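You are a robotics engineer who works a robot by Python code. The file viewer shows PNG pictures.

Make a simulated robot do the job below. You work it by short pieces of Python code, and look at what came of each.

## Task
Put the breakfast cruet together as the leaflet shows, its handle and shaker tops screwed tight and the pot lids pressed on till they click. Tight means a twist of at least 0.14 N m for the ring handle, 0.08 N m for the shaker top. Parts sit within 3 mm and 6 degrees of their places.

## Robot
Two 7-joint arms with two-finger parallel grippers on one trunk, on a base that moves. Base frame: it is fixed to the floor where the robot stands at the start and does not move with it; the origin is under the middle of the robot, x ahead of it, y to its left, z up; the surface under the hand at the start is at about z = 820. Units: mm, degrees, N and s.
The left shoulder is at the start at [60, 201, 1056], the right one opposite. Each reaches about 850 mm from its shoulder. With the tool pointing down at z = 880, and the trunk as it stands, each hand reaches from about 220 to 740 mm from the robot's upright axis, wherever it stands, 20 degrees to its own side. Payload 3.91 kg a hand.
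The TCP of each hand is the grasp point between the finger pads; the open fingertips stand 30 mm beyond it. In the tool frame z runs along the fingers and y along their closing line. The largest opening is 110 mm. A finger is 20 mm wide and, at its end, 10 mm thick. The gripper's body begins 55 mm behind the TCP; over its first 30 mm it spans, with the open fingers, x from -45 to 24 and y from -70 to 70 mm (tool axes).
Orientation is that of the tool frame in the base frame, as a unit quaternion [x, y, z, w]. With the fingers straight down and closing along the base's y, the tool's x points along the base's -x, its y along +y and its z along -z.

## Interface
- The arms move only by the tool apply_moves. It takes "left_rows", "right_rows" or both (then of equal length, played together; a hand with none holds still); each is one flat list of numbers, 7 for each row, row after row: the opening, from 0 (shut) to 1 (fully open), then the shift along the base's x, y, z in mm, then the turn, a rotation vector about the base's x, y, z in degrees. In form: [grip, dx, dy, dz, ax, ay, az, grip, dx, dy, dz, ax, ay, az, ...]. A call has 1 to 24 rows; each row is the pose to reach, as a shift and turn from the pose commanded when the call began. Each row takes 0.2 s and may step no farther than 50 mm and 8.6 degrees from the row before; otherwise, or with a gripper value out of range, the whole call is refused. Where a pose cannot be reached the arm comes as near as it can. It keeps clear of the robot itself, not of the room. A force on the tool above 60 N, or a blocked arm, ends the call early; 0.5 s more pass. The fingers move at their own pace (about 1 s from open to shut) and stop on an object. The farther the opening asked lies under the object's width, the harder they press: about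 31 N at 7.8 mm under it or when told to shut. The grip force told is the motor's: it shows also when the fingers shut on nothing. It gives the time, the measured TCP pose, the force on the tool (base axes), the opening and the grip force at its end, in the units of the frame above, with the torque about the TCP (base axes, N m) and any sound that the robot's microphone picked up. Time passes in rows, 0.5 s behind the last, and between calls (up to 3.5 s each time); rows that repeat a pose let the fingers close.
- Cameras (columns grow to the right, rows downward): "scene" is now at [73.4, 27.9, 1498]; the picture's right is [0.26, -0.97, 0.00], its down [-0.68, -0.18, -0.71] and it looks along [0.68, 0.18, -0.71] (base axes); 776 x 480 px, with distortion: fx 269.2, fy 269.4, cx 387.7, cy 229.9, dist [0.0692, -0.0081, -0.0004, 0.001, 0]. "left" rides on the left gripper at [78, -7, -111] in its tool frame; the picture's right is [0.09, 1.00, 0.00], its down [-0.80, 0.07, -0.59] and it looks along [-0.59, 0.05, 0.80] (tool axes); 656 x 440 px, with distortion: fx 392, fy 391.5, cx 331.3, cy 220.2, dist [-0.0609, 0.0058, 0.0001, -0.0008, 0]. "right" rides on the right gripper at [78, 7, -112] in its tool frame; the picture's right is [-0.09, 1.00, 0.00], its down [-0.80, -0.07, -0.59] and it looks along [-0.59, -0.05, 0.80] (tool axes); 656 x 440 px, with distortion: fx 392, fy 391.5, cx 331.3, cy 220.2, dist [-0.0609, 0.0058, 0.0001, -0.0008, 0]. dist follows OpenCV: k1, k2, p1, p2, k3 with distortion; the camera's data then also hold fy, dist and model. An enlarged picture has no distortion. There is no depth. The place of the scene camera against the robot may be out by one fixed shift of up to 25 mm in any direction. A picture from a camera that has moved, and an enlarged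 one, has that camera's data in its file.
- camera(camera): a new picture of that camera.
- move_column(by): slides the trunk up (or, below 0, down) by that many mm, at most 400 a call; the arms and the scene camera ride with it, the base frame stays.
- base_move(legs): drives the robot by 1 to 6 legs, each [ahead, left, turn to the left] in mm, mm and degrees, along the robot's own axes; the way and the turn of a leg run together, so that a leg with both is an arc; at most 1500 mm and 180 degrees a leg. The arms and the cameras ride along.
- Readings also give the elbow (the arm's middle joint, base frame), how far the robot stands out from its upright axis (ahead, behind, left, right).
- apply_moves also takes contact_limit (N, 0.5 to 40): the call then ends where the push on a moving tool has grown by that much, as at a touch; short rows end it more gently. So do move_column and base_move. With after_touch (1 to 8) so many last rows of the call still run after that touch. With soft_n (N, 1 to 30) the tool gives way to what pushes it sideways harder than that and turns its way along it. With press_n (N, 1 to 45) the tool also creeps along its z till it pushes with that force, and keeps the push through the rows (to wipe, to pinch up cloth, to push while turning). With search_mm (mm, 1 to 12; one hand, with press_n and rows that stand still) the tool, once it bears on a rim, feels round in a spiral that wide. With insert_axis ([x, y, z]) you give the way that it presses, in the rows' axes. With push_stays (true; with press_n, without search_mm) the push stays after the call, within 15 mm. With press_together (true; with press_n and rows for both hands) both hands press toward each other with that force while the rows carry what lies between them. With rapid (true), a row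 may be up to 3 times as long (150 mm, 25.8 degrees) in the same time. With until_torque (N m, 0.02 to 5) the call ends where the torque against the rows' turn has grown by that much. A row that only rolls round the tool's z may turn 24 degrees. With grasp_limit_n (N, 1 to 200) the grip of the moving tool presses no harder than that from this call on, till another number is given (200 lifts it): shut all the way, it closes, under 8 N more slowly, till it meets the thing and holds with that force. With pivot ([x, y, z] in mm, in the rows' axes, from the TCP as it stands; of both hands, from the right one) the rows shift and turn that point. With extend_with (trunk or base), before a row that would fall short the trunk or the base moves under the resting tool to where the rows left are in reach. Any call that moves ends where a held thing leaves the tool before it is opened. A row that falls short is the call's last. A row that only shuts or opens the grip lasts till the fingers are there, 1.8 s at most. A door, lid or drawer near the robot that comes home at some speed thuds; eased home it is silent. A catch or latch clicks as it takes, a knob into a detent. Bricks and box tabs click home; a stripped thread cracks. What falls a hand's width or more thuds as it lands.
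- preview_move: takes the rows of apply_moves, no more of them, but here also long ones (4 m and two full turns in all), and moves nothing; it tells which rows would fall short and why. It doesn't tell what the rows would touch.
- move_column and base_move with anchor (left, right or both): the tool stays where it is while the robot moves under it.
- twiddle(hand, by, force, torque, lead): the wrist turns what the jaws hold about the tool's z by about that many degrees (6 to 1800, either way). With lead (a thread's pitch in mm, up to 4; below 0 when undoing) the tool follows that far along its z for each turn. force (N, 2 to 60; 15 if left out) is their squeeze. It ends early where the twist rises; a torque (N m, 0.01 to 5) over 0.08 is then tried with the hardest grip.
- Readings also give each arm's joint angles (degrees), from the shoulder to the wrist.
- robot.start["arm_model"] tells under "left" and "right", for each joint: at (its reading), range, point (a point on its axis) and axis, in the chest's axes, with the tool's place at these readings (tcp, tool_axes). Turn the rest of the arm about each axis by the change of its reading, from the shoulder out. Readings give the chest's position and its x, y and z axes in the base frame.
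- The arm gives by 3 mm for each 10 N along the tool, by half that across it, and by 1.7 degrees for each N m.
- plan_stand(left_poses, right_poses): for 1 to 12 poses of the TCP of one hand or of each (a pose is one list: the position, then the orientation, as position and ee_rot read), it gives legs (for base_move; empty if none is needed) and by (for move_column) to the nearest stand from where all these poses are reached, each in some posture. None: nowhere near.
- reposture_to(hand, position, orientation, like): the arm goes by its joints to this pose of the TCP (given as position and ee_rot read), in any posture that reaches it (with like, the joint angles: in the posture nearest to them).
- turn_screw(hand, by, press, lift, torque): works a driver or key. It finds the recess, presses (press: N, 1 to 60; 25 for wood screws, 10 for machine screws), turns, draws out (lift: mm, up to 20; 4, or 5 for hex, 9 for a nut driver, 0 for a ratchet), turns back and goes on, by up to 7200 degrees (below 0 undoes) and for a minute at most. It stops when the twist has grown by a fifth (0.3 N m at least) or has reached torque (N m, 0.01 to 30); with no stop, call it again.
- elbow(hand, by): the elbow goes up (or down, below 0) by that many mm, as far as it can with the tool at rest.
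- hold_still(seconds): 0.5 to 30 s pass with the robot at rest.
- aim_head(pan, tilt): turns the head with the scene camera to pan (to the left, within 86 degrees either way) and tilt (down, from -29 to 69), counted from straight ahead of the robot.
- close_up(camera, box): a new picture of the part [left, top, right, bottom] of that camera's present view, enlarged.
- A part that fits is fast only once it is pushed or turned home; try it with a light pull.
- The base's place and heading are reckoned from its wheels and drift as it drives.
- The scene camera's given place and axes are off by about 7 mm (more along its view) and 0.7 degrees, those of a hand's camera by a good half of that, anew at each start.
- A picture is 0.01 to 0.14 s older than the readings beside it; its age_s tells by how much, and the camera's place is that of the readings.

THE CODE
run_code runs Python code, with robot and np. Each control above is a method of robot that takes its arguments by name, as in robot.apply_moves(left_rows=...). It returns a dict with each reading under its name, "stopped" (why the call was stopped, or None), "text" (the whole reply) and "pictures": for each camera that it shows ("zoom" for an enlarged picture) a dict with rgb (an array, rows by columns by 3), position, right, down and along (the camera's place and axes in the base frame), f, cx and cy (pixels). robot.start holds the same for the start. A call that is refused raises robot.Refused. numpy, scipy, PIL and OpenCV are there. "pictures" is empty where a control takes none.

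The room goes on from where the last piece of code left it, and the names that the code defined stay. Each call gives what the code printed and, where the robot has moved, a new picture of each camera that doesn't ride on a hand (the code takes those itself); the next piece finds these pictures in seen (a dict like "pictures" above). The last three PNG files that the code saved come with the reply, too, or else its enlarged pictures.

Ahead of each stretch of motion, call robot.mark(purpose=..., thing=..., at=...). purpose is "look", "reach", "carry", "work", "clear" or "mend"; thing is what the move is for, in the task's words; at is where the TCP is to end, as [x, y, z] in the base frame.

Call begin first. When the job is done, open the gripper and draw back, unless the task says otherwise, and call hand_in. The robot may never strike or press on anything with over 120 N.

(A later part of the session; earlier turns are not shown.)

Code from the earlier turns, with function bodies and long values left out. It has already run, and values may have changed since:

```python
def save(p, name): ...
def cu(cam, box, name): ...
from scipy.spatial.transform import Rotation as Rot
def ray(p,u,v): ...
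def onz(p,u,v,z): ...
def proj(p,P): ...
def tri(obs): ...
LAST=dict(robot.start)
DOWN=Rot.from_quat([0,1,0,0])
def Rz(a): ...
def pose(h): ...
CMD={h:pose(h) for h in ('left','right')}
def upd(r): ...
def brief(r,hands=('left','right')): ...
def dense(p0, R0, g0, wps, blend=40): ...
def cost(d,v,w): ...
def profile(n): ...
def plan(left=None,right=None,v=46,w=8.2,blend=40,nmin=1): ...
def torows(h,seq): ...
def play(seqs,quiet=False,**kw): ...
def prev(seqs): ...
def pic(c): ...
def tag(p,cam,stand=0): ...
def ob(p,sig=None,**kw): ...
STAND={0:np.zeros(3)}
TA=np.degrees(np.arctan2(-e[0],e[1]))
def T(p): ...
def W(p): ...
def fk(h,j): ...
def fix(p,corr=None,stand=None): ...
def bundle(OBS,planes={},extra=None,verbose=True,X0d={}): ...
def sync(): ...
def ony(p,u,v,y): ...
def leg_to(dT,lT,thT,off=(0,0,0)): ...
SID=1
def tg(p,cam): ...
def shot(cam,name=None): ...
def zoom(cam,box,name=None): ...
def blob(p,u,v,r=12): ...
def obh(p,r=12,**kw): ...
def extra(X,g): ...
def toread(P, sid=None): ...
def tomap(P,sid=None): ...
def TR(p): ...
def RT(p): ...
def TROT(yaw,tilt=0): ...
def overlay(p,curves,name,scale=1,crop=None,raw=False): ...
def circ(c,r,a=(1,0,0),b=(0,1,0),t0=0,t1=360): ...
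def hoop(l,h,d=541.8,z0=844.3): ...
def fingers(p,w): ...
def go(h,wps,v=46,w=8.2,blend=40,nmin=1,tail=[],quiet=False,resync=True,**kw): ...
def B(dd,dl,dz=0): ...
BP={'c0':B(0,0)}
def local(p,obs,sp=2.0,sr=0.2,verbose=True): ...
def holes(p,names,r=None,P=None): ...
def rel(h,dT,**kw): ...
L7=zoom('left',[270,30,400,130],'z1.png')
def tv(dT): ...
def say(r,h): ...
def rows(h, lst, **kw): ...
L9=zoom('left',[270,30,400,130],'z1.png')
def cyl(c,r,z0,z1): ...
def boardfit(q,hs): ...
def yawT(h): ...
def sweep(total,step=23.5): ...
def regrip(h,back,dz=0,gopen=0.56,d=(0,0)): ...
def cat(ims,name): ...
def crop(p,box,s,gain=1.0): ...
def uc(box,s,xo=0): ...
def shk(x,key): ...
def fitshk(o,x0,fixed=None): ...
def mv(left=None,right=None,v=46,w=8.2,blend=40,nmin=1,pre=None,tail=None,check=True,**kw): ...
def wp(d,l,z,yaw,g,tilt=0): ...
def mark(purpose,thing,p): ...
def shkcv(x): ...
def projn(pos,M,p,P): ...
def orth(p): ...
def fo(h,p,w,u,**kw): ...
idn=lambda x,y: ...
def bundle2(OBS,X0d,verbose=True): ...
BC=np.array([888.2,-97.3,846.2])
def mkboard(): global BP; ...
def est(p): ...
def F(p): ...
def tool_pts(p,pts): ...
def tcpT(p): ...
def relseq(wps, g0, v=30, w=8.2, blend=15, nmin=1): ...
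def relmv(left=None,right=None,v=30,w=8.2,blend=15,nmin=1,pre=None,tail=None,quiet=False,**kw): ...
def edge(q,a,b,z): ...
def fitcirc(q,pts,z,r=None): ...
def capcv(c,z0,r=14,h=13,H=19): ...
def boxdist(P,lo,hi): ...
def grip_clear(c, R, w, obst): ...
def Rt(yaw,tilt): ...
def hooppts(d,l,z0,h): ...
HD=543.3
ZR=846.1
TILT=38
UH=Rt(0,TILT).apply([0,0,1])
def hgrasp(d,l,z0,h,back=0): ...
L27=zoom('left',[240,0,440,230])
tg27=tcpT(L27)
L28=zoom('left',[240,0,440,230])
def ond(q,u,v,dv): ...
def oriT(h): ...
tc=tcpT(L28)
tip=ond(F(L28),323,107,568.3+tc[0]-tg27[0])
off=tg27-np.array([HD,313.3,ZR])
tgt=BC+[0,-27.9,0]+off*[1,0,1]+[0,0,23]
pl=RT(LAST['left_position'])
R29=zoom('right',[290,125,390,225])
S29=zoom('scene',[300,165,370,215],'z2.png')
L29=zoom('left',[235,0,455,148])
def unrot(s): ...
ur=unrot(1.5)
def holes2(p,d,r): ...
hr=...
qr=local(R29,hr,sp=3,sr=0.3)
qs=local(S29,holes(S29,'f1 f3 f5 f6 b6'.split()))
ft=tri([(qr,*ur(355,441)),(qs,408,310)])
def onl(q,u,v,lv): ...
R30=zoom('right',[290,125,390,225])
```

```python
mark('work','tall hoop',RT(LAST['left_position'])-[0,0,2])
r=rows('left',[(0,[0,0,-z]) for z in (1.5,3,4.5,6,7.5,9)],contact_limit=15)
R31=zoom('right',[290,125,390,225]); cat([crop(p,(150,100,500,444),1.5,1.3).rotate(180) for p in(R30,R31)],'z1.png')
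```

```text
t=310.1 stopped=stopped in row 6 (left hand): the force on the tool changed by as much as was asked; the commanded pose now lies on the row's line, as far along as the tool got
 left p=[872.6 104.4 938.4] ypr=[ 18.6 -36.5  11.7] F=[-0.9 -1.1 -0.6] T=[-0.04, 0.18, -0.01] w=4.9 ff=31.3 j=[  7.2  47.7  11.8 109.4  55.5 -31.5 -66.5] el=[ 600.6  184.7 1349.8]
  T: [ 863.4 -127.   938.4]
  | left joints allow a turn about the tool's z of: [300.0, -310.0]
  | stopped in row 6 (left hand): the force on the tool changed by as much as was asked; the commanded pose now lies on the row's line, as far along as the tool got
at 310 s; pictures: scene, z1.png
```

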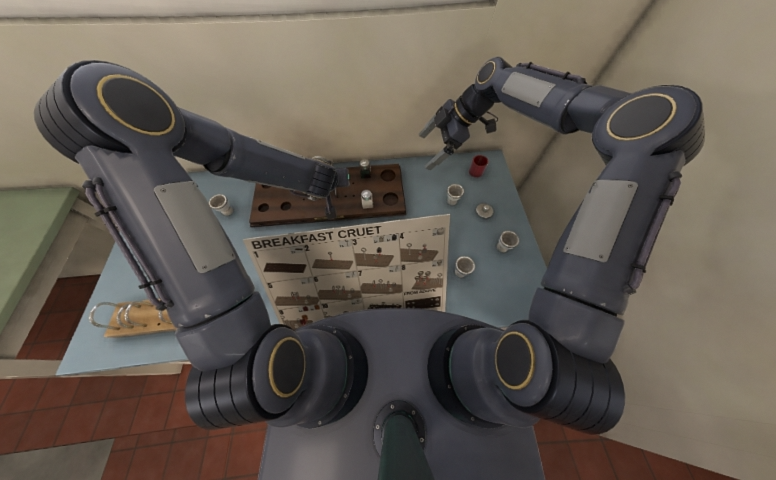

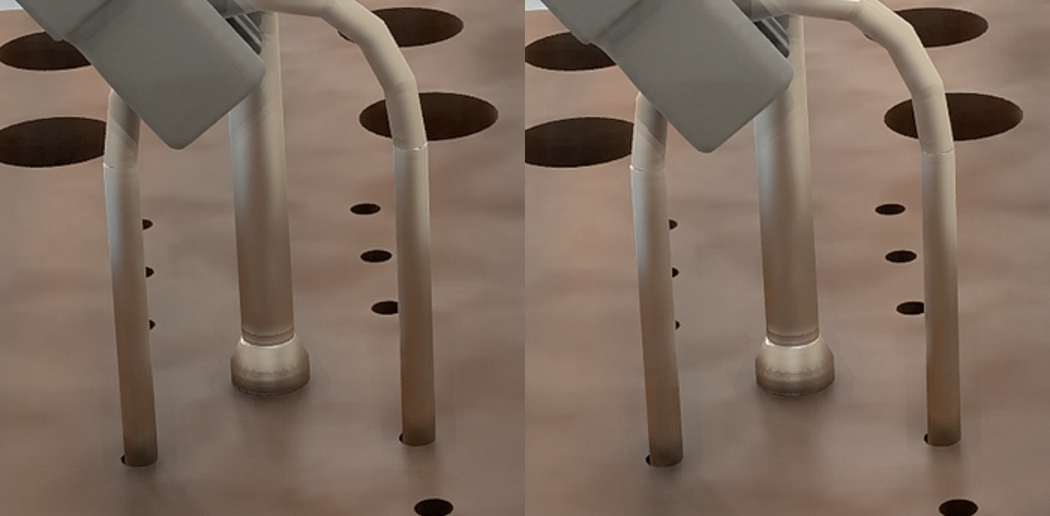

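```python
r=rows('left',[(0,[0,0,-z]) for z in (2,4,6,8,10,12,14)],contact_limit=28)
R32=zoom('right',[290,125,390,225])
r=rows('left',[(0,[0,0,z]) for z in (1,2,3,3)],contact_limit=4)
R33=zoom('right',[290,125,390,225]); cat([crop(p,(180,100,470,444),1.4,1.3).rotate(180) for p in(R31,R32,R33)],'z1.png')
```

```text
t=311.8 stopped=None
 left p=[873.3 103.3 934.8] ypr=[ 18.5 -37.   11.5] F=[-5.2 -1.4 18.9] T=[0.06, -0.1, -0.03] w=5.5 ff=31.1 j=[  8.   48.7  12.3 109.2  53.  -32.1 -64.7] el=[ 603.6  184.1 1347. ]
  T: [ 863.8 -128.3  934.8]
  | left joints allow a turn about the tool's z of: [290.0, -310.0]
t=312.7 stopped=None
 left p=[873.4 103.5 934.9] ypr=[ 18.5 -36.8  11.5] F=[-4.7 -1.5 10.8] T=[0.1, -0.07, 0.01] w=5.0 ff=31.1 j=[  7.7  48.5  12.1 109.2  53.7 -31.8 -65.2] el=[ 603.5  186.8 1347.5]
  T: [ 863.9 -128.1  934.9]
  | left joints allow a turn about the tool's z of: [300.0, -310.0]
at 313 s; pictures: scene, z1.png
```

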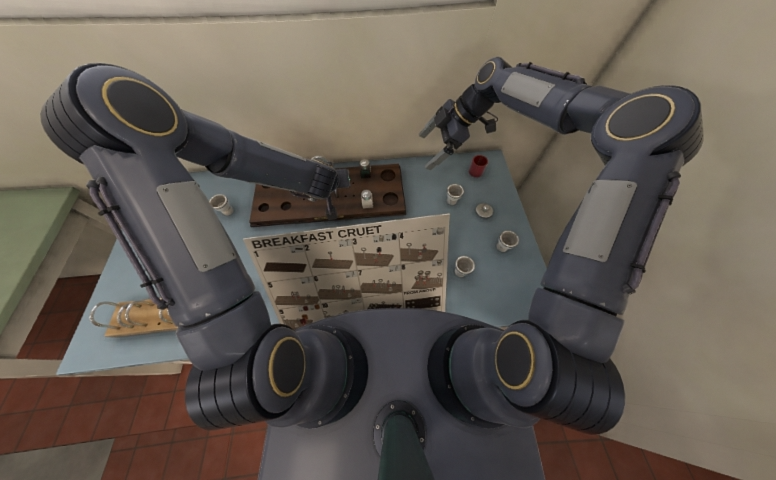

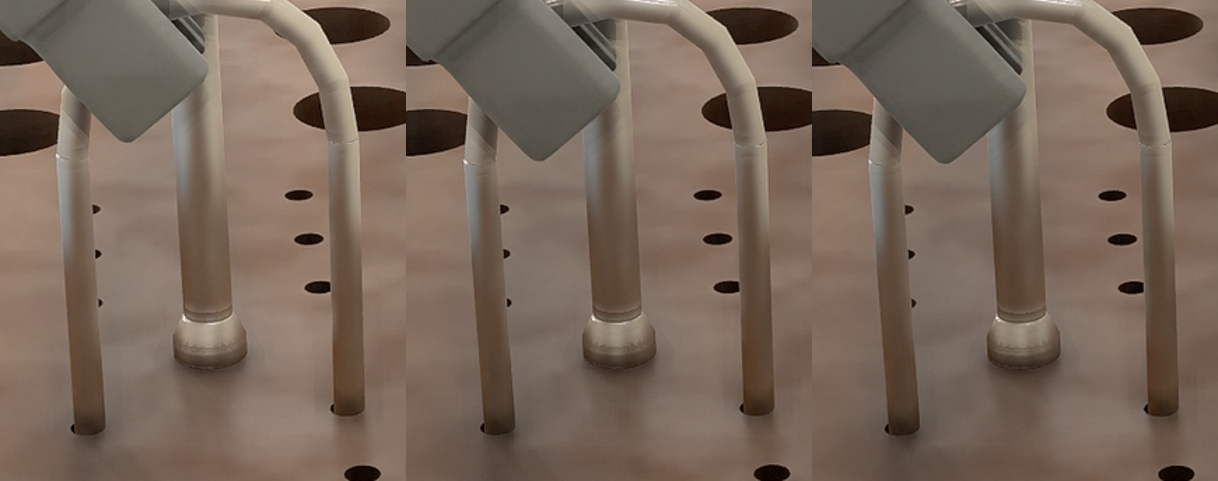

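```python
r=rows('left',[(0,[-0.8,0,z]) for z in (2,4,6,7,7)])
R34=zoom('right',[290,125,390,225]); cat([crop(p,(180,100,470,444),1.4,1.3).rotate(180) for p in(R33,R34)],'z1.png'); print(r.get('left_mean force'))
```

```text
t=313.8 stopped=None
 left p=[872.8 104.8 936.6] ypr=[ 18.5 -36.4  11.3] F=[ 0.7 -0.4 -0.9] T=[0.01, 0.01, -0.03] w=5.0 ff=31.1 j=[  7.2  47.9  11.7 109.4  55.1 -31.2 -65.9] el=[ 599.8  184.  1348. ]
  T: [ 863.7 -126.7  936.6]
  | left joints allow a turn about the tool's z of: [300.0, -310.0]
None
at 314 s; pictures: scene, z1.png
```

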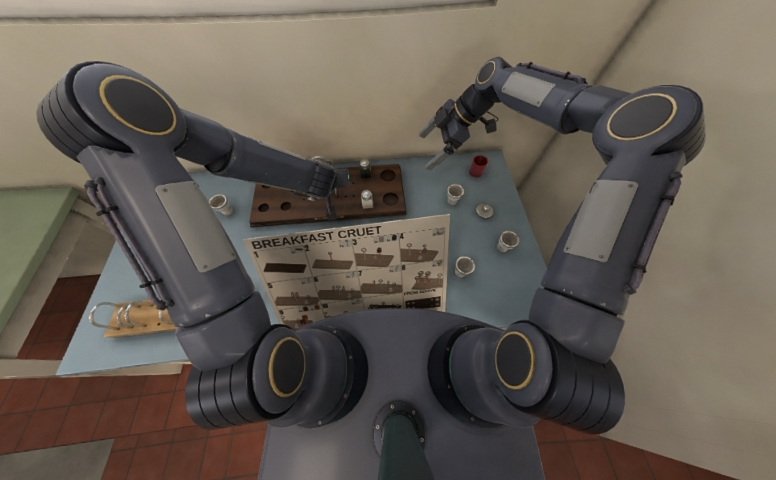

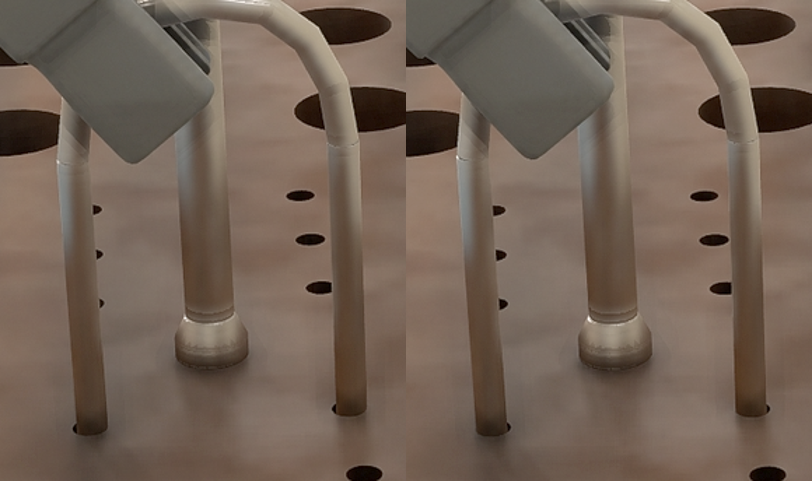

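```python
q=F(L27); h0=T(onz(q,180+220/1.3,44/1.3,ZR)); print('hole',h0,'joint',ond(q,180+196/1.3,293/1.3,h0[0]-2.7)-h0)
ur14=lambda x,y,xo=0:(180+(290*1.4-1-(x-xo))/1.4,100+(344*1.4-1-y)/1.4)
hr=holes(R33,'f5 f6 b5 b6'.split(),r=17); qr=local(R33,hr,sp=3,sr=0.3)
print(onl(qr,*ur14(74,163),BP['f4'][1]-2)-BP['f4'],onl(qr,*ur14(343,145),BP['f4'][1]-2)-BP['b4'])
```

```text
hole [519.2 314.5 846.1] joint [-2.7 -1.5 48.9]
local right dpos [ 0.3 -0.7 -0.1] drot [-0.1, -0.03, -0.01] rms px 0.11 raw offset on plane [-0.3  2.4  0. ]
[ 0.8 -2.  55.3] [ 0.5 -2.  55.3]
at 314 s; pictures: none, as the robot has not moved
```

```python
ims=[]
for p,nm in ((L9,'b4'),(L9,'b3'),(L7,'b3')):
    q=local(p,holes(p,'f3 b3 f4 b4 f5 b5 f2'.split()),verbose=False); uv=proj(q,W(BP[nm]))[0]; print(uv)
    box=(int(uv[0])-40,int(uv[1])-50,int(uv[0])+40,int(uv[1])+40)
    q=dict(q); q['rgb']=(255*(np.clip(p['rgb']/70.,0,1))**0.7).astype(np.uint8)
    ims.append(overlay(q,[W(circ(BP[nm]-[0,0,z],3.2)) for z in (0,14,20)],None,5,box,raw=True))
cat(ims,'z1.png')
```

```text
[543.5  70.3]
[153.4  21.1]
[105.9 118.3]
at 314 s; pictures: z1.png
```

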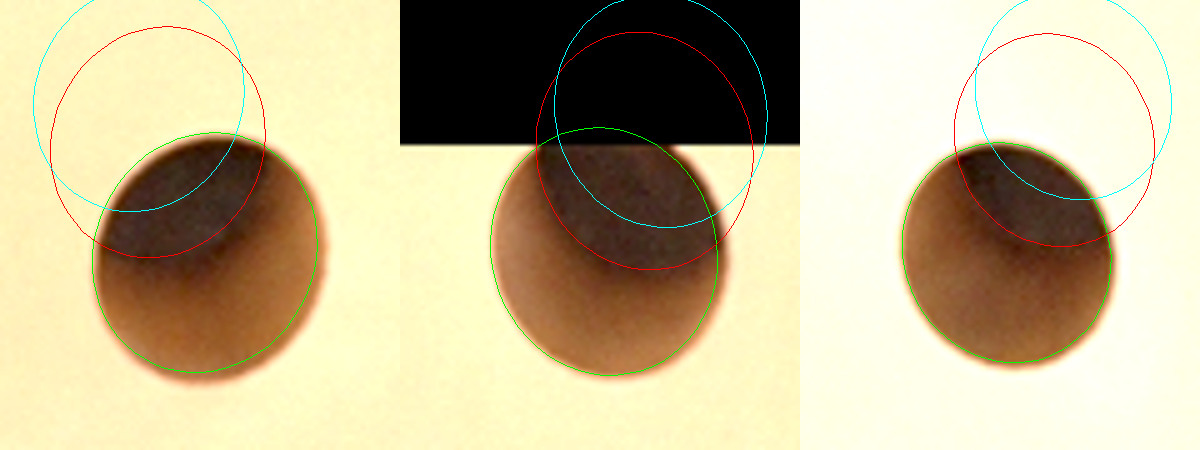

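```python
RACK={1:(404.0,79),2:(373.8,48),3:(343.6,63.5),4:(313.6,79),5:(283.5,48),6:(253.4,63.5)}
NAME={79:'tall hoop',63.5:'middle hoop',48:'low hoop'}
def to_rack(i,prev):
    l,h=RACK[i]; pl=RT(LAST['left_position'])
    mark('clear',prev,pl-UH*40)
    r=rows('left',[(0.1,[0,0,0]),(0.1,-UH*10),(0.1,-UH*32)])
    pl=RT(LAST['left_position'])
    g0=hgrasp(HD,l,ZR,h); g1=hgrasp(HD,l,ZR,h,35); g2=hgrasp(HD,l,ZR,h,100)
    mark('reach',NAME[h],g0)
    p1=pl-UH*30; z1=max(p1[2],1005)
    r=mv(left=[wp(*p1,0,0.12,TILT),wp(815,max(pl[1]+60,40),z1+10,0,0.17,TILT),wp(765,190,1035,0,0.17,TILT),wp(g2[0]+25,g2[1],g2[2]+5,0,0.17,TILT),wp(*g1,0,0.17,TILT)],blend=55)
    print(oriT('left'))
    L=zoom('left',[215,0,465,200])
    cv=[W(hooppts(HD,l_,ZR,h_)) for k,(l_,h_) in RACK.items() if k==i]+[W(circ([HD+s*25,l_,ZR],3.2)) for l_,_ in RACK.values() for s in(-1,1)]
    overlay(L,cv+fingers(L,LAST['left_width']),'z1.png',1.3); print(tcpT(L),g1)
    return L
L35=to_rack(1,'tall hoop')
R35=zoom('right',[280,125,400,250]); crop(R35,(0,0,656,444),1.3,1.3).rotate(180).save('z2.png')
```

```text
t=315.3 stopped=None
 left p=[853.9 100.1 961.6] ypr=[ 18.7 -36.4  11.4] F=[-0.9 -0.2  0.4] T=[-0.03, 0.01, 0.04] w=11.1 ff=0.1 j=[  5.8  42.5  11.6 114.1  58.  -31.1 -66.6] el=[ 578.9  179.7 1374.5]
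  T: [ 844.2 -126.3  961.6]
  | left joints allow a turn about the tool's z of: [300.0, -310.0]
t=320.1 stopped=None
 left p=[379.1 520.4 960.4] ypr=[ 18.6 -36.9  11.3] F=[ 0.  -0.7 -0.9] T=[-0.01, 0.0, 0.02] w=19.0 ff=0.1 j=[  90.8   31.8   -5.8   87.4   55.1   56.7 -128.4] el=[ 325.4  293.9 1357.9]
  T: [496.3 403.9 960.4]
  | left joints allow a turn about the tool's z of: [50.0, -310.0]
  elbowT [ 385.1  199.4 1357.9] yawT 3.4
[-0.3, 38.35, -0.2]
[495.7 403.4 960.5] [497.7 404.  958.4]
at 320 s; pictures: scene, z1.png, z2.png
```

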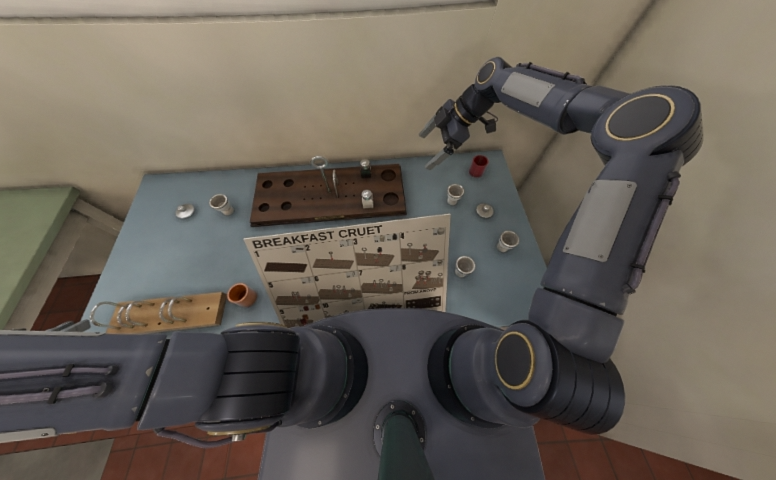

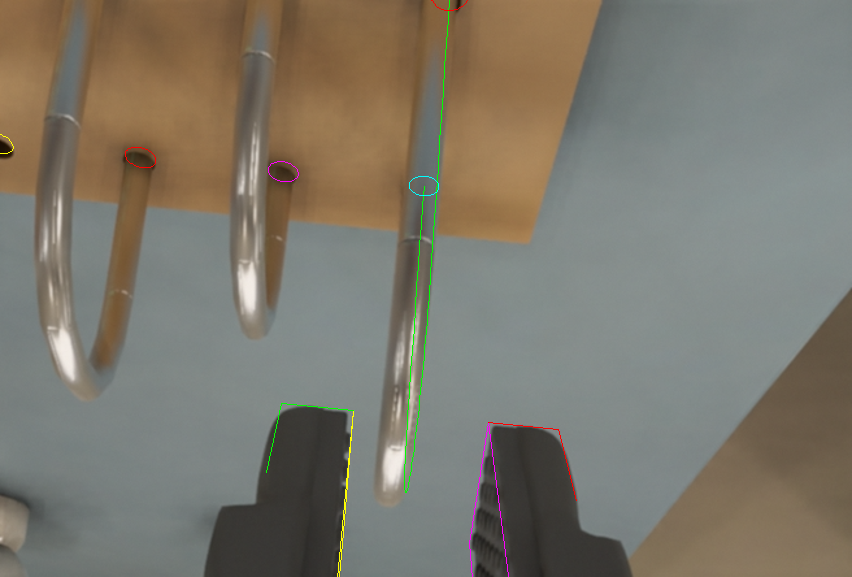

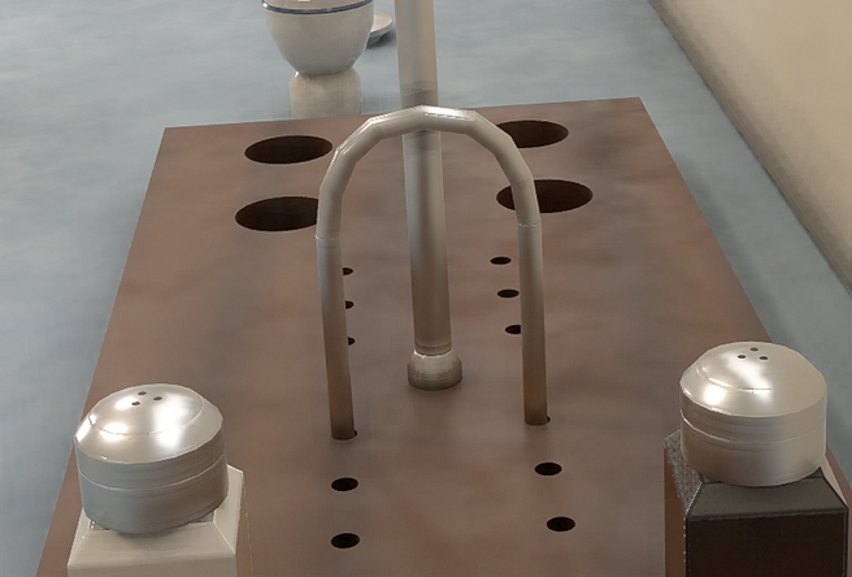

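```python
def fetch(i,L,k,dl=0.0):
    l,h=RACK[i]; d=hgrasp(HD,l+dl,ZR,h)-tcpT(L)
    r=relmv(left=[(d,0,0.17)],v=18,tail=dict(left=0),quiet=True); print('width',r['left_width'],r['left_contact_force'],r['stopped'])
    assert 3.5<r['left_width']<7
    lt=BP['f%d'%k][1]; tgt=hgrasp(BC[0],lt,BC[2],h)+[0,0,25.5]
    mark('carry',NAME[h],tgt-[0,0,19])
    r=rows('left',[(0,[0,0,z]) for z in (5,15,28)]) if False else r
    pl=RT(LAST['left_position']); zc=1050 if h>70 else 1035
    CMD['left']=pose('left')
    sq=plan(left=[wp(pl[0],pl[1],pl[2]+30,0,0,TILT)],v=14)['left']; sq=[(p,CMD['left'][1],g_) for p,R,g_ in sq]
    # straight slow lift, flowing into the carry
    lift=[(CMD['left'][0]+[0,0,z],CMD['left'][1],0) for z in (4,13,28)]
    keep=CMD['left']; CMD['left']=(lift[-1][0],lift[-1][1])
    wps=[wp(pl[0]+3,pl[1],zc,0,0,TILT),wp(770,190,zc-5,0,0,TILT)]
    if lt<-60-30: wps+=[wp(812,0,1000,0,0,TILT),wp(812,lt,tgt[2]+20,0,0,TILT)]
    else: wps+=[wp(815,lt+15,tgt[2]+30,0,0,TILT)]
    wps+=[wp(tgt[0]-4,lt,tgt[2]+7,0,0,TILT),wp(*tgt,0,0,TILT)]
    sq=plan(left=wps,blend=45)['left']; CMD['left']=keep
    r=play({'left':lift+sq},quiet=True); say(r,'left'); print(oriT('left'))
    Rr=zoom('right',[290,125,390,225]); Ls=zoom('left',[235,0,455,148]); Ss=zoom('scene',[295,165,365,215])
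    crop(Rr,(0,0,656,444),1.5,1.3).rotate(180).save('z1.png'); crop(Ls,(0,0,656,444),1,1.5).save('z2.png'); save(Ss,'z3.png')
    return Rr,Ls,Ss
Rr,Ls,Ss=fetch(1,L35,3,-0.3)
```

```text
width 5.4 [-0.9, -0.2, -0.1] None
t=327.4 stopped=None
 left p=[859.3 159.  956.8] ypr=[ 19.3 -36.3  12.1] F=[ 0.1 -1.3  0.2] T=[0.02, -0.02, 0.03] w=5.4 ff=30.9 j=[ 11.4  41.3   8.3 110.9  54.2 -24.2 -68.9] el=[ 568.6  199.9 1372.6]
  T: [864.9 -70.8 956.8]
  | left joints allow a turn about the tool's z of: [290.0, -320.0]
[-0.07, 37.98, 0.5]
at 327 s; pictures: scene, z1.png, z2.png, z3.png
```

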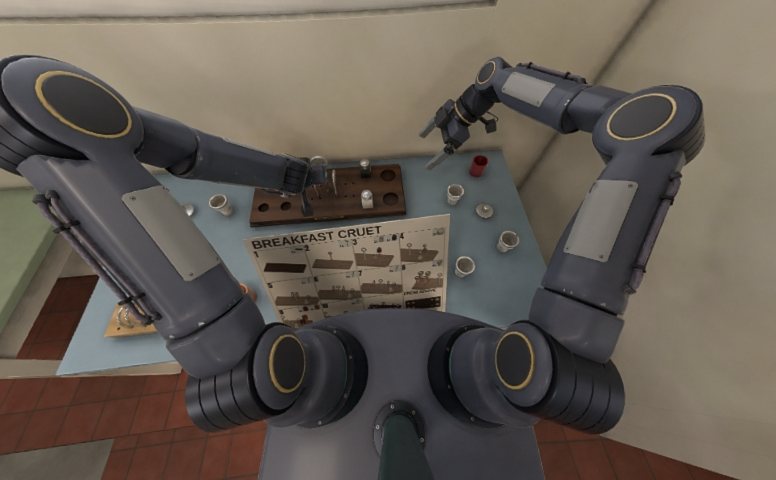

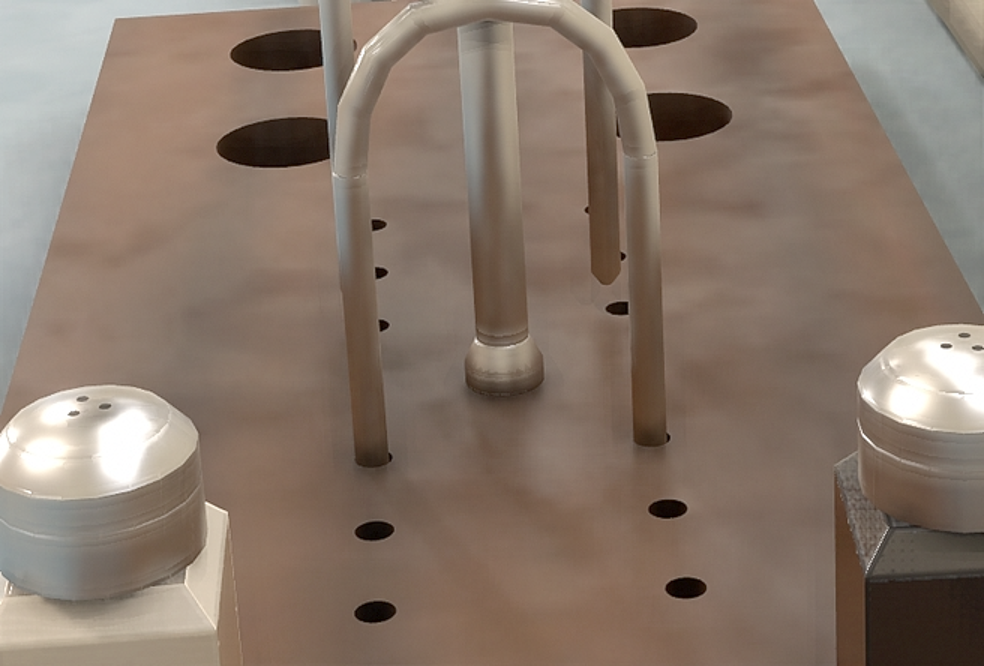

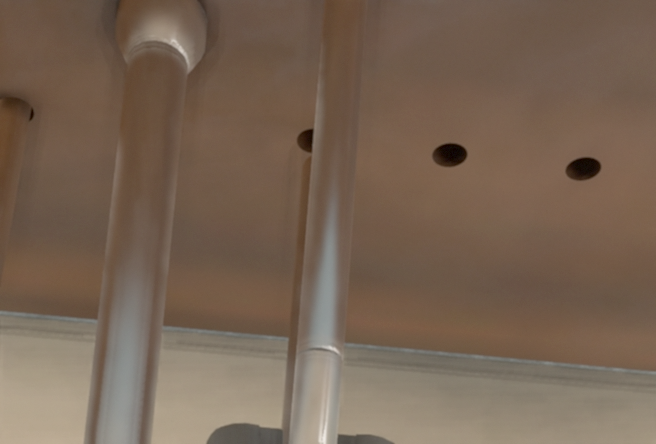

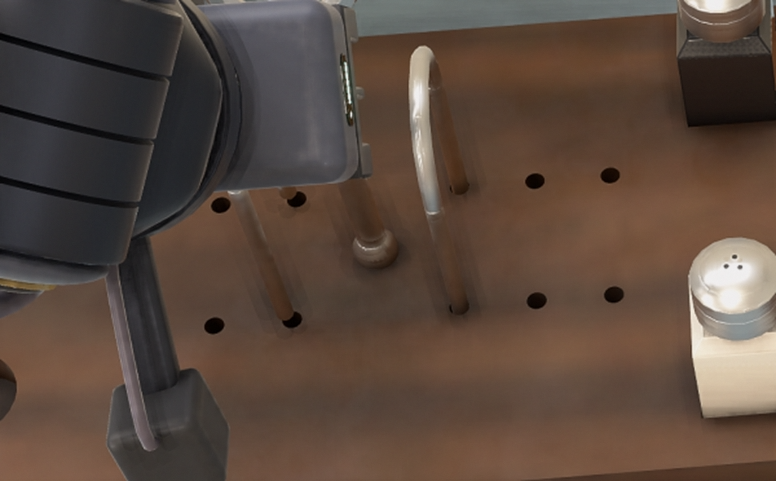

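```python
def measure(Rr,Ss,k,rb=None,rf=None,sb=None,sf=None,rh='f5 f6 b5 b6',sh='f5 f6 b5 b6 f2'):
    qr=local(Rr,holes(Rr,rh.split(),r=17),sp=2,sr=0.2); qs=local(Ss,holes(Ss,sh.split()))
    for n,a,b in (('b%d'%k,rb,sb),('f%d'%k,rf,sf)):
        if a and b: t=tri([(qr,*ur(*a)),(qs,*b)]); print(n,'tri',T(t[0])-BP[n],t[1])
        if a: print(n,'side',onl(qr,*ur(*a),BP[n][1])-BP[n])
        if b: print(n,'scene',[T(onz(qs,*b,BC[2]+z))-BP[n] for z in (3,5,7)])
measure(Rr,Ss,3,rb=(606,285),sb=(290,200),sf=(288,322))
```

```text
local right dpos [-0.2 -0.5 -0.5] drot [-0.09, -0.01, 0.01] rms px 0.12 raw offset on plane [0.4 2.7 0. ]
local scene dpos [-0.1  0.1  0.1] drot [0.02, -0.0, 0.03] rms px 0.15 raw offset on plane [-0.1 -0.5  0. ]
b3 tri [-3.2  1.2  4.5] [0.5, 0.5]
b3 side [-2.9  0.   5.4]
b3 scene [array([-2.7,  1.3,  3. ]), array([-4.2,  0.8,  5. ]), array([-5.8,  0.3,  7. ])]
f3 scene [array([-3.1,  0.5,  3. ]), array([-4.5,  0. ,  5. ]), array([-5.9, -0.5,  7. ])]
at 327 s; pictures: none, as the robot has not moved
```

```python
def insert(dd,dl,hh):
    zs=[2,5,9,13]+list(np.arange(hh+11.5,hh+21,2.0)); zs=sorted(zs)
    r=rows('left',[(0,[dd,dl,0])]+[(0,[dd,dl,-z]) for z in zs],contact_limit=6)
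    R_=zoom('right',[290,125,390,225]); crop(R_,(0,0,656,444),1.2,1.3).rotate(180).save('z1.png'); return r
z0=LAST['left_position'][2]
r=insert(3.2,-0.7,4.5); print('went down',z0-r['left_position'][2])
```

```text
t=330.1 stopped=stopped in row 10 (left hand): the force on the tool changed by as much as was asked; the commanded pose now lies on the row's line, as far along as the tool got
 left p=[861.6 160.  937.1] ypr=[ 19.3 -36.3  12.1] F=[ 0.9  0.3 -0.9] T=[-0.02, 0.02, 0.01] w=5.4 ff=31.0 j=[ 13.3  44.6   9.3 109.8  49.6 -25.7 -65.8] el=[ 581.   208.7 1355.1]
  T: [867.4 -70.5 937.1]
  | left joints allow a turn about the tool's z of: [290.0, -320.0]
  | stopped in row 10 (left hand): the force on the tool changed by as much as was asked; the commanded pose now lies on the row's line, as far along as the tool got
went down 19.699999999999932
at 330 s; pictures: scene, z1.png
```

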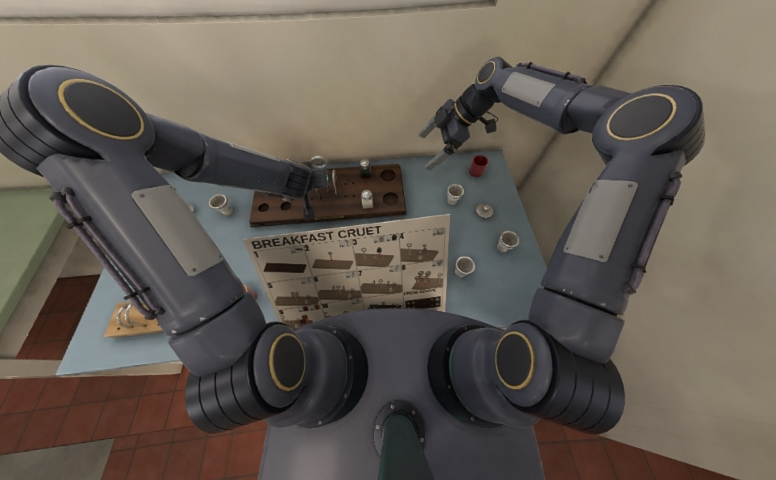

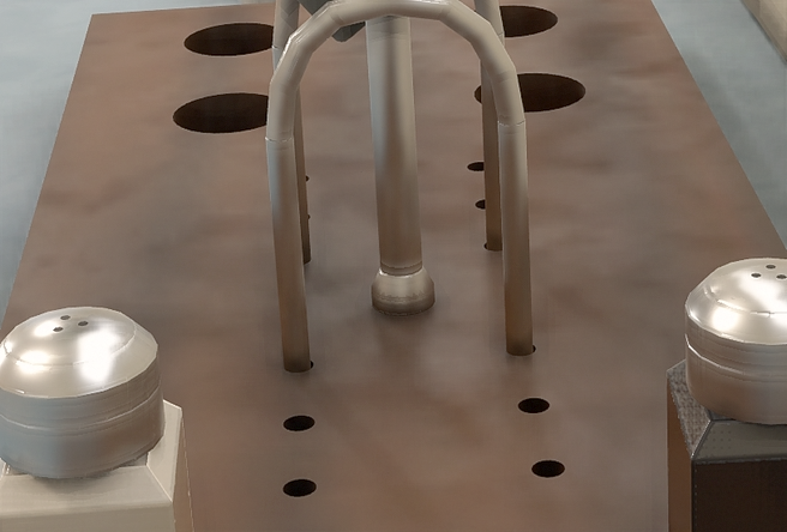

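```python
def fetch(i,L,k,dl=0.0):
    l,h=RACK[i]; d=hgrasp(HD,l+dl,ZR,h)-tcpT(L)
    r=relmv(left=[(d,0,0.17)],v=18,tail=dict(left=0),quiet=True); print('width',r['left_width'],r['left_contact_force'],r['stopped'])
    assert 3.5<r['left_width']<7
    lt=BP['f%d'%k][1]; tgt=hgrasp(BC[0],lt,BC[2],h)+[3.0,0,26]
    mark('carry',NAME[h],tgt-[0,0,19])
    pl=RT(LAST['left_position']); zc=h+972 if h>60 else 1025
    CMD['left']=pose('left')
    lift=[(CMD['left'][0]+[0,0,z],CMD['left'][1],0) for z in (4,13,28)]
    keep=CMD['left']; CMD['left']=(lift[-1][0],lift[-1][1])
    wps=[wp(pl[0]+3,pl[1],zc,0,0,TILT),wp(770,190,zc,0,0,TILT)]
    if k>3: wps+=[wp(812,0,zc+3,0,0,TILT),wp(815,lt-5,zc+3,0,0,TILT),wp(tgt[0]-15,lt-2,tgt[2]+25,0,0,TILT)]
    else: wps+=[wp(825,lt+15,tgt[2]+45,0,0,TILT)]
    wps+=[wp(tgt[0]-4,lt,tgt[2]+7,0,0,TILT),wp(*tgt,0,0,TILT)]
    sq=plan(left=wps,blend=35)['left']; CMD['left']=keep
    r=play({'left':lift+sq},quiet=True); say(r,'left'); print(oriT('left'))
    Rr=zoom('right',[290,125,390,225]); Ls=zoom('left',[235,0,455,148]); Ss=zoom('scene',[295,165,365,215])
    crop(Rr,(0,0,656,444),1.5,1.3).rotate(180).save('z1.png'); crop(Ls,(0,0,656,444),1,1.5).save('z2.png'); save(Ss,'z3.png')
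    return Rr,Ls,Ss
L36=to_rack(3,'tall hoop')
```

```text
t=331.6 stopped=None
 left p=[844.7 155.6 963.1] ypr=[ 19.3 -36.3  12.1] F=[ 0.4  0.3 -1.2] T=[-0.01, 0.0, -0.02] w=11.0 ff=0.0 j=[ 11.1  39.1   8.2 113.9  53.1 -24.7 -67.2] el=[ 558.9  198.2 1381.3]
  T: [849.9 -70.3 963.1]
  | left joints allow a turn about the tool's z of: [290.0, -320.0]
t=336.1 stopped=None
 left p=[393.2 460.6 942.7] ypr=[ 18.7 -36.3  11.4] F=[-0.5  1.   0. ] T=[-0.02, 0.02, 0.02] w=18.8 ff=0.0 j=[  89.9   27.9   -6.4  102.1   61.6   50.4 -139.4] el=[ 333.   279.9 1375.5]
  T: [494.2 342.5 942.7]
  | left joints allow a turn about the tool's z of: [60.0, -320.0]
  elbowT [ 388.7  183.9 1375.5] yawT 3.5
[-0.31, 37.8, 0.12]
[493.7 341.9 942.7] [497.7 343.6 942.9]
at 336 s; pictures: scene, z1.png
```

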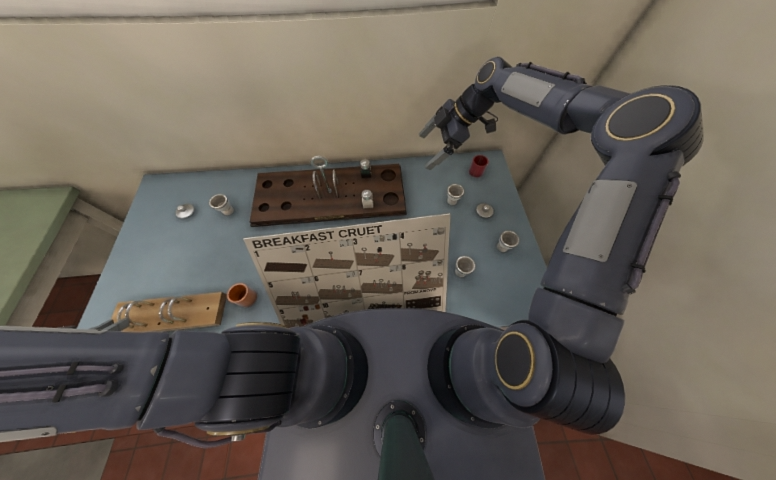

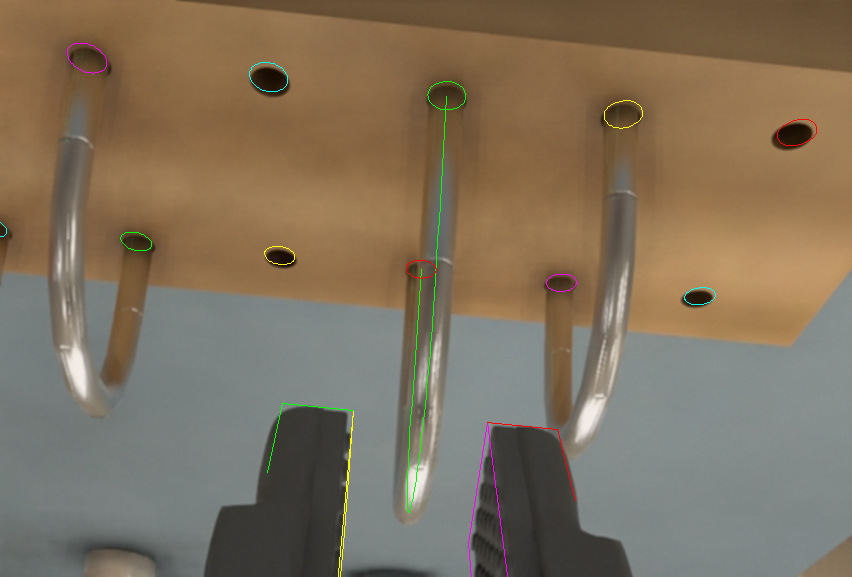

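```python
Rr,Ls,Ss=fetch(3,L36,2,0.0)
```

```text
width 4.9 [0.3, 0.0, 0.2] None
t=342.7 stopped=None
 left p=[853.2 183.6 941.5] ypr=[ 19.3 -36.7  11.8] F=[ 0.  -0.4  0. ] T=[0.0, 0.02, -0.02] w=4.8 ff=31.3 j=[ 22.1  43.1  16.  110.1  50.4 -25.6 -72.4] el=[ 556.7  234.7 1351.1]
  T: [865.5 -45.5 941.5]
  | left joints allow a turn about the tool's z of: [290.0, -320.0]
[0.11, 38.3, 0.03]
at 343 s; pictures: scene, z1.png, z2.png, z3.png
```

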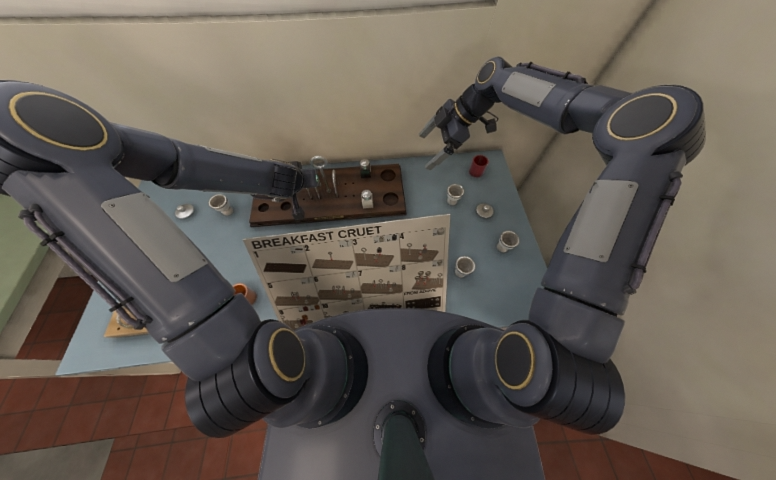

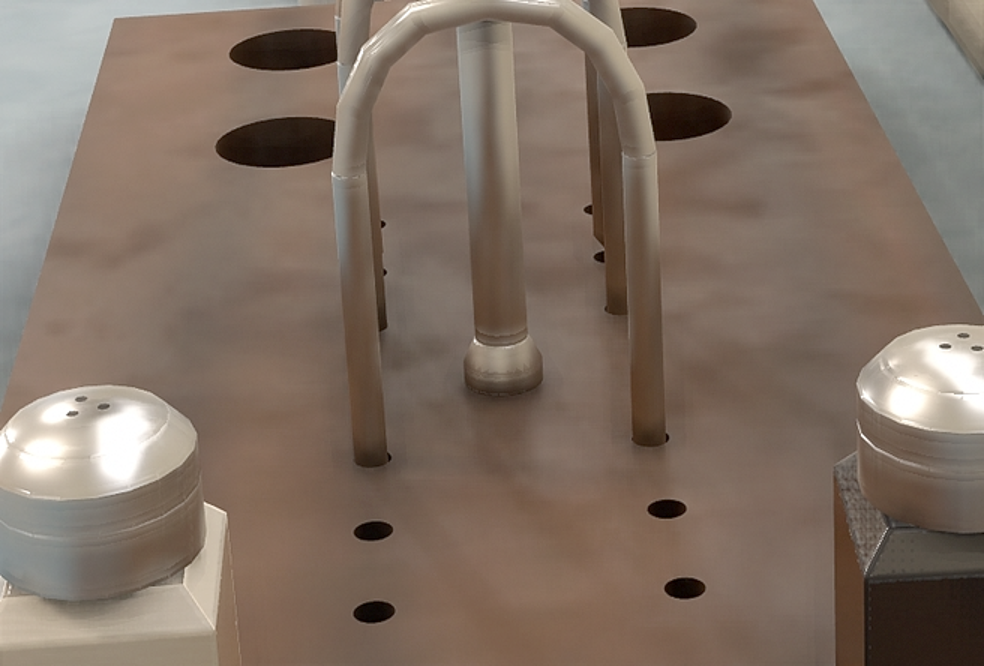

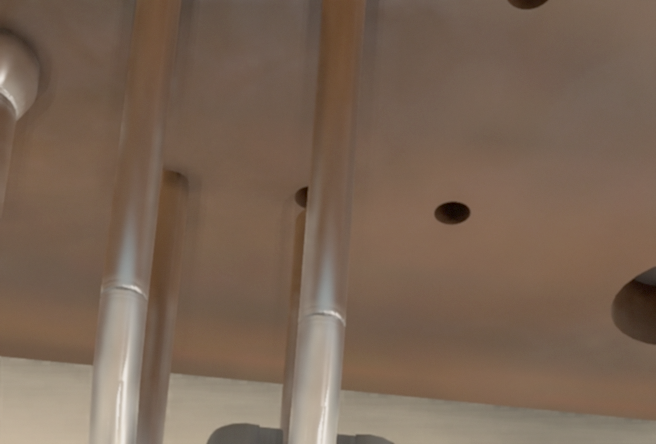

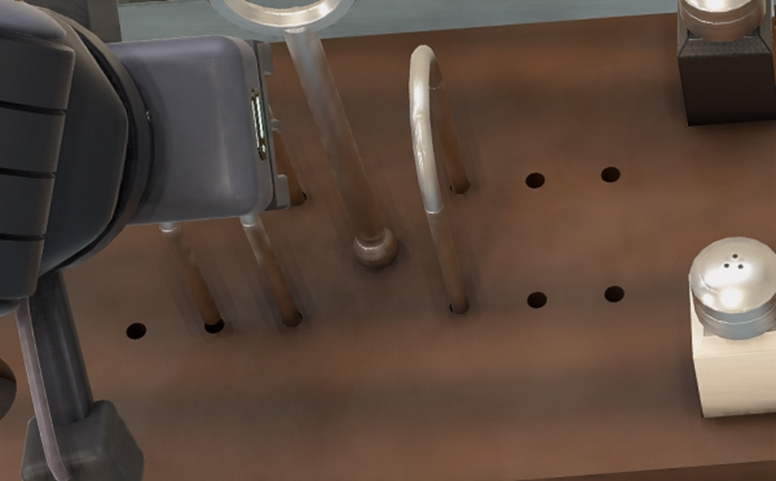

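```python
measure(Rr,Ss,2,rb=(607,247),sf=(212.5,325.5),sh='f5 f6 b5 b6 f1')
z0=LAST['left_position'][2]
r=insert(1.0,0.2,2.5); print('went down',z0-r['left_position'][2])
```

```text
local right dpos [-0.1 -0.5 -0.4] drot [-0.08, -0.03, 0.04] rms px 0.12 raw offset on plane [0.4 2.6 0. ]
local scene dpos [ 0.1  0.1 -0.1] drot [0.01, -0.01, 0.03] rms px 0.15 raw offset on plane [-0.2 -0.5  0. ]
b2 side [-0.2  0.   2.2]
f2 scene [array([-2.4, -0.5,  3. ]), array([-3.8, -1. ,  5. ]), array([-5.2, -1.6,  7. ])]
t=345.2 stopped=stopped in row 10 (left hand): the force on the tool changed by as much as was asked; the commanded pose now lies on the row's line, as far along as the tool got
 left p=[855.1 185.8 924.6] ypr=[ 19.3 -36.7  12. ] F=[ 0.2 -0.6 -0.1] T=[0.0, 0.03, -0.05] w=4.8 ff=31.2 j=[ 24.4  46.1  17.6 109.2  46.7 -27.3 -70.8] el=[ 563.3  244.8 1333.9]
  T: [867.9 -43.9 924.6]
  | left joints allow a turn about the tool's z of: [290.0, -320.0]
  | stopped in row 10 (left hand): the force on the tool changed by as much as was asked; the commanded pose now lies on the row's line, as far along as the tool got
went down 16.899999999999977
at 345 s; pictures: scene, z1.png
```

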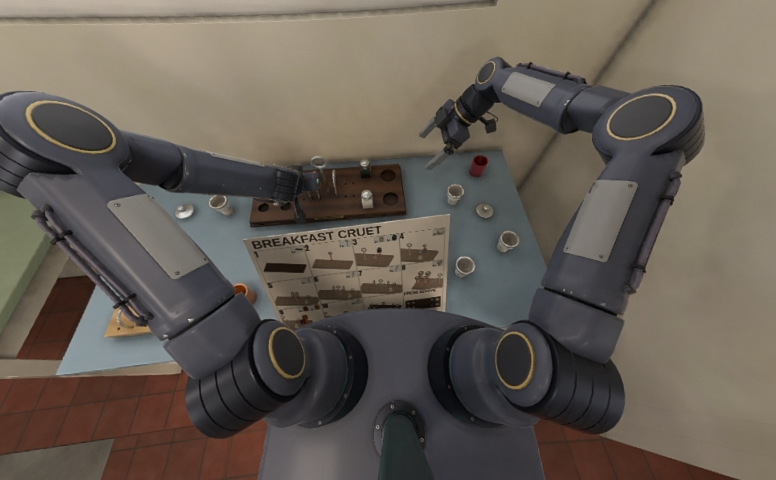

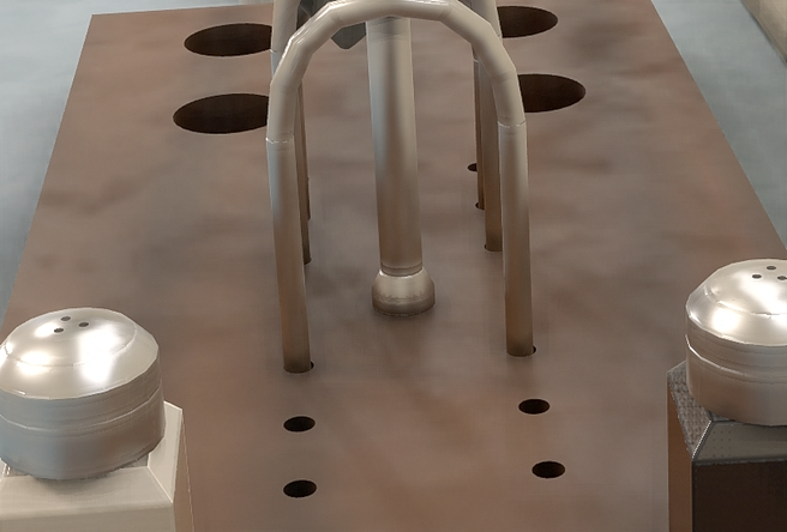

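```python
L37=to_rack(6,'middle hoop')
```

```text
t=347.0 stopped=None
 left p=[836.5 181.3 951.2] ypr=[ 19.3 -36.7  12. ] F=[-0.2 -0.3 -0.3] T=[0.01, -0.03, 0.01] w=10.9 ff=0.1 j=[ 23.4  40.4  17.2 114.   49.1 -26.4 -71. ] el=[ 544.   239.2 1359.8]
  T: [848.7 -43.3 951.2]
  | left joints allow a turn about the tool's z of: [290.0, -320.0]
t=351.0 stopped=None
 left p=[418.  376.8 943.4] ypr=[ 19.  -36.3  11.3] F=[ 0.9 -0.1  0.5] T=[0.02, 0.0, 0.01] w=18.6 ff=0.1 j=[  75.3   22.6  -22.4  120.8   75.6   49.9 -155.7] el=[ 367.6  261.8 1396.5]
  T: [496.2 255.1 943.4]
  | left joints allow a turn about the tool's z of: [10.0, -330.0]
  elbowT [ 417.4  157.4 1396.5] yawT 3.8
[0.19, 37.75, -0.29]
[496.2 254.4 943. ] [497.7 253.4 942.9]
at 351 s; pictures: scene, z1.png
```

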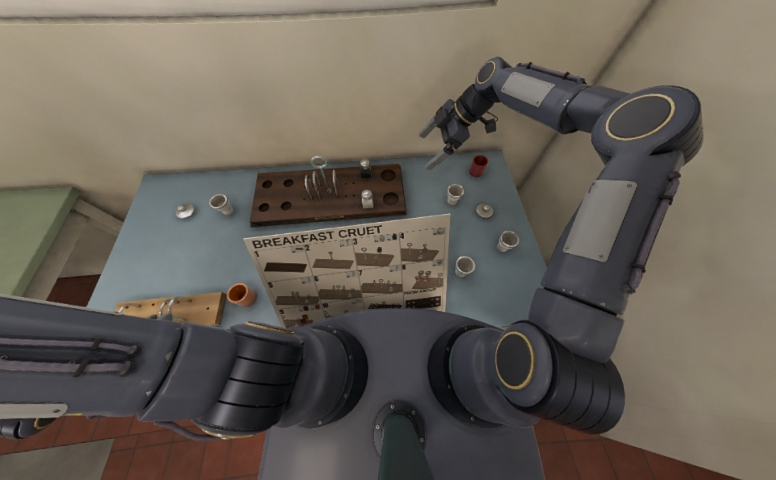

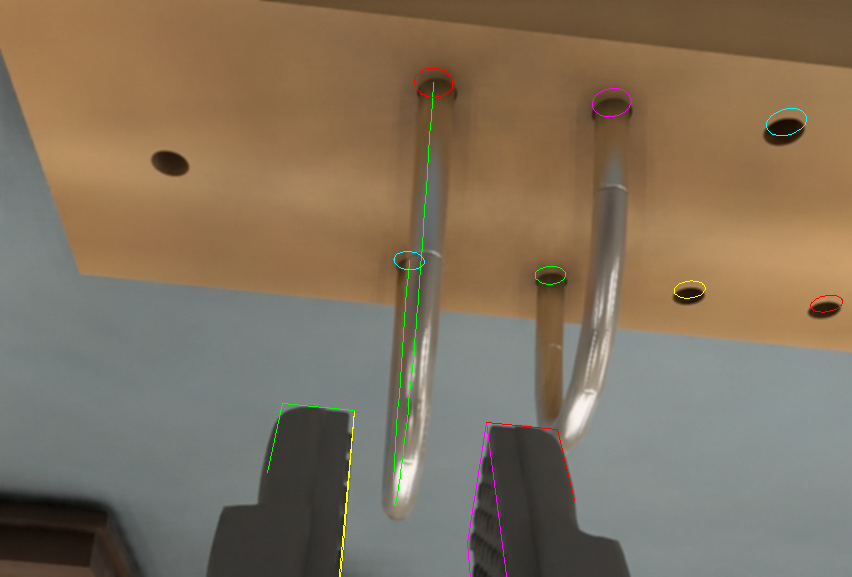

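```python
Rr,Ls,Ss=fetch(6,L37,5,0.2)
```

```text
width 5.1 [0.1, 0.1, 0.4] None
t=358.2 stopped=None
 left p=[883.2  87.  941.8] ypr=[ 19.  -36.6  11.5] F=[-0.7  0.6 -0.3] T=[0.01, 0.0, -0.03] w=5.0 ff=30.9 j=[-11.3  48.3  -8.2 107.9  52.6 -21.8 -51.1] el=[ 615.8  110.5 1378.2]
  T: [ 869.1 -146.6  941.8]
  | left joints allow a turn about the tool's z of: [300.0, -310.0]
[0.05, 38.13, -0.17]
at 358 s; pictures: scene, z1.png, z2.png, z3.png
```

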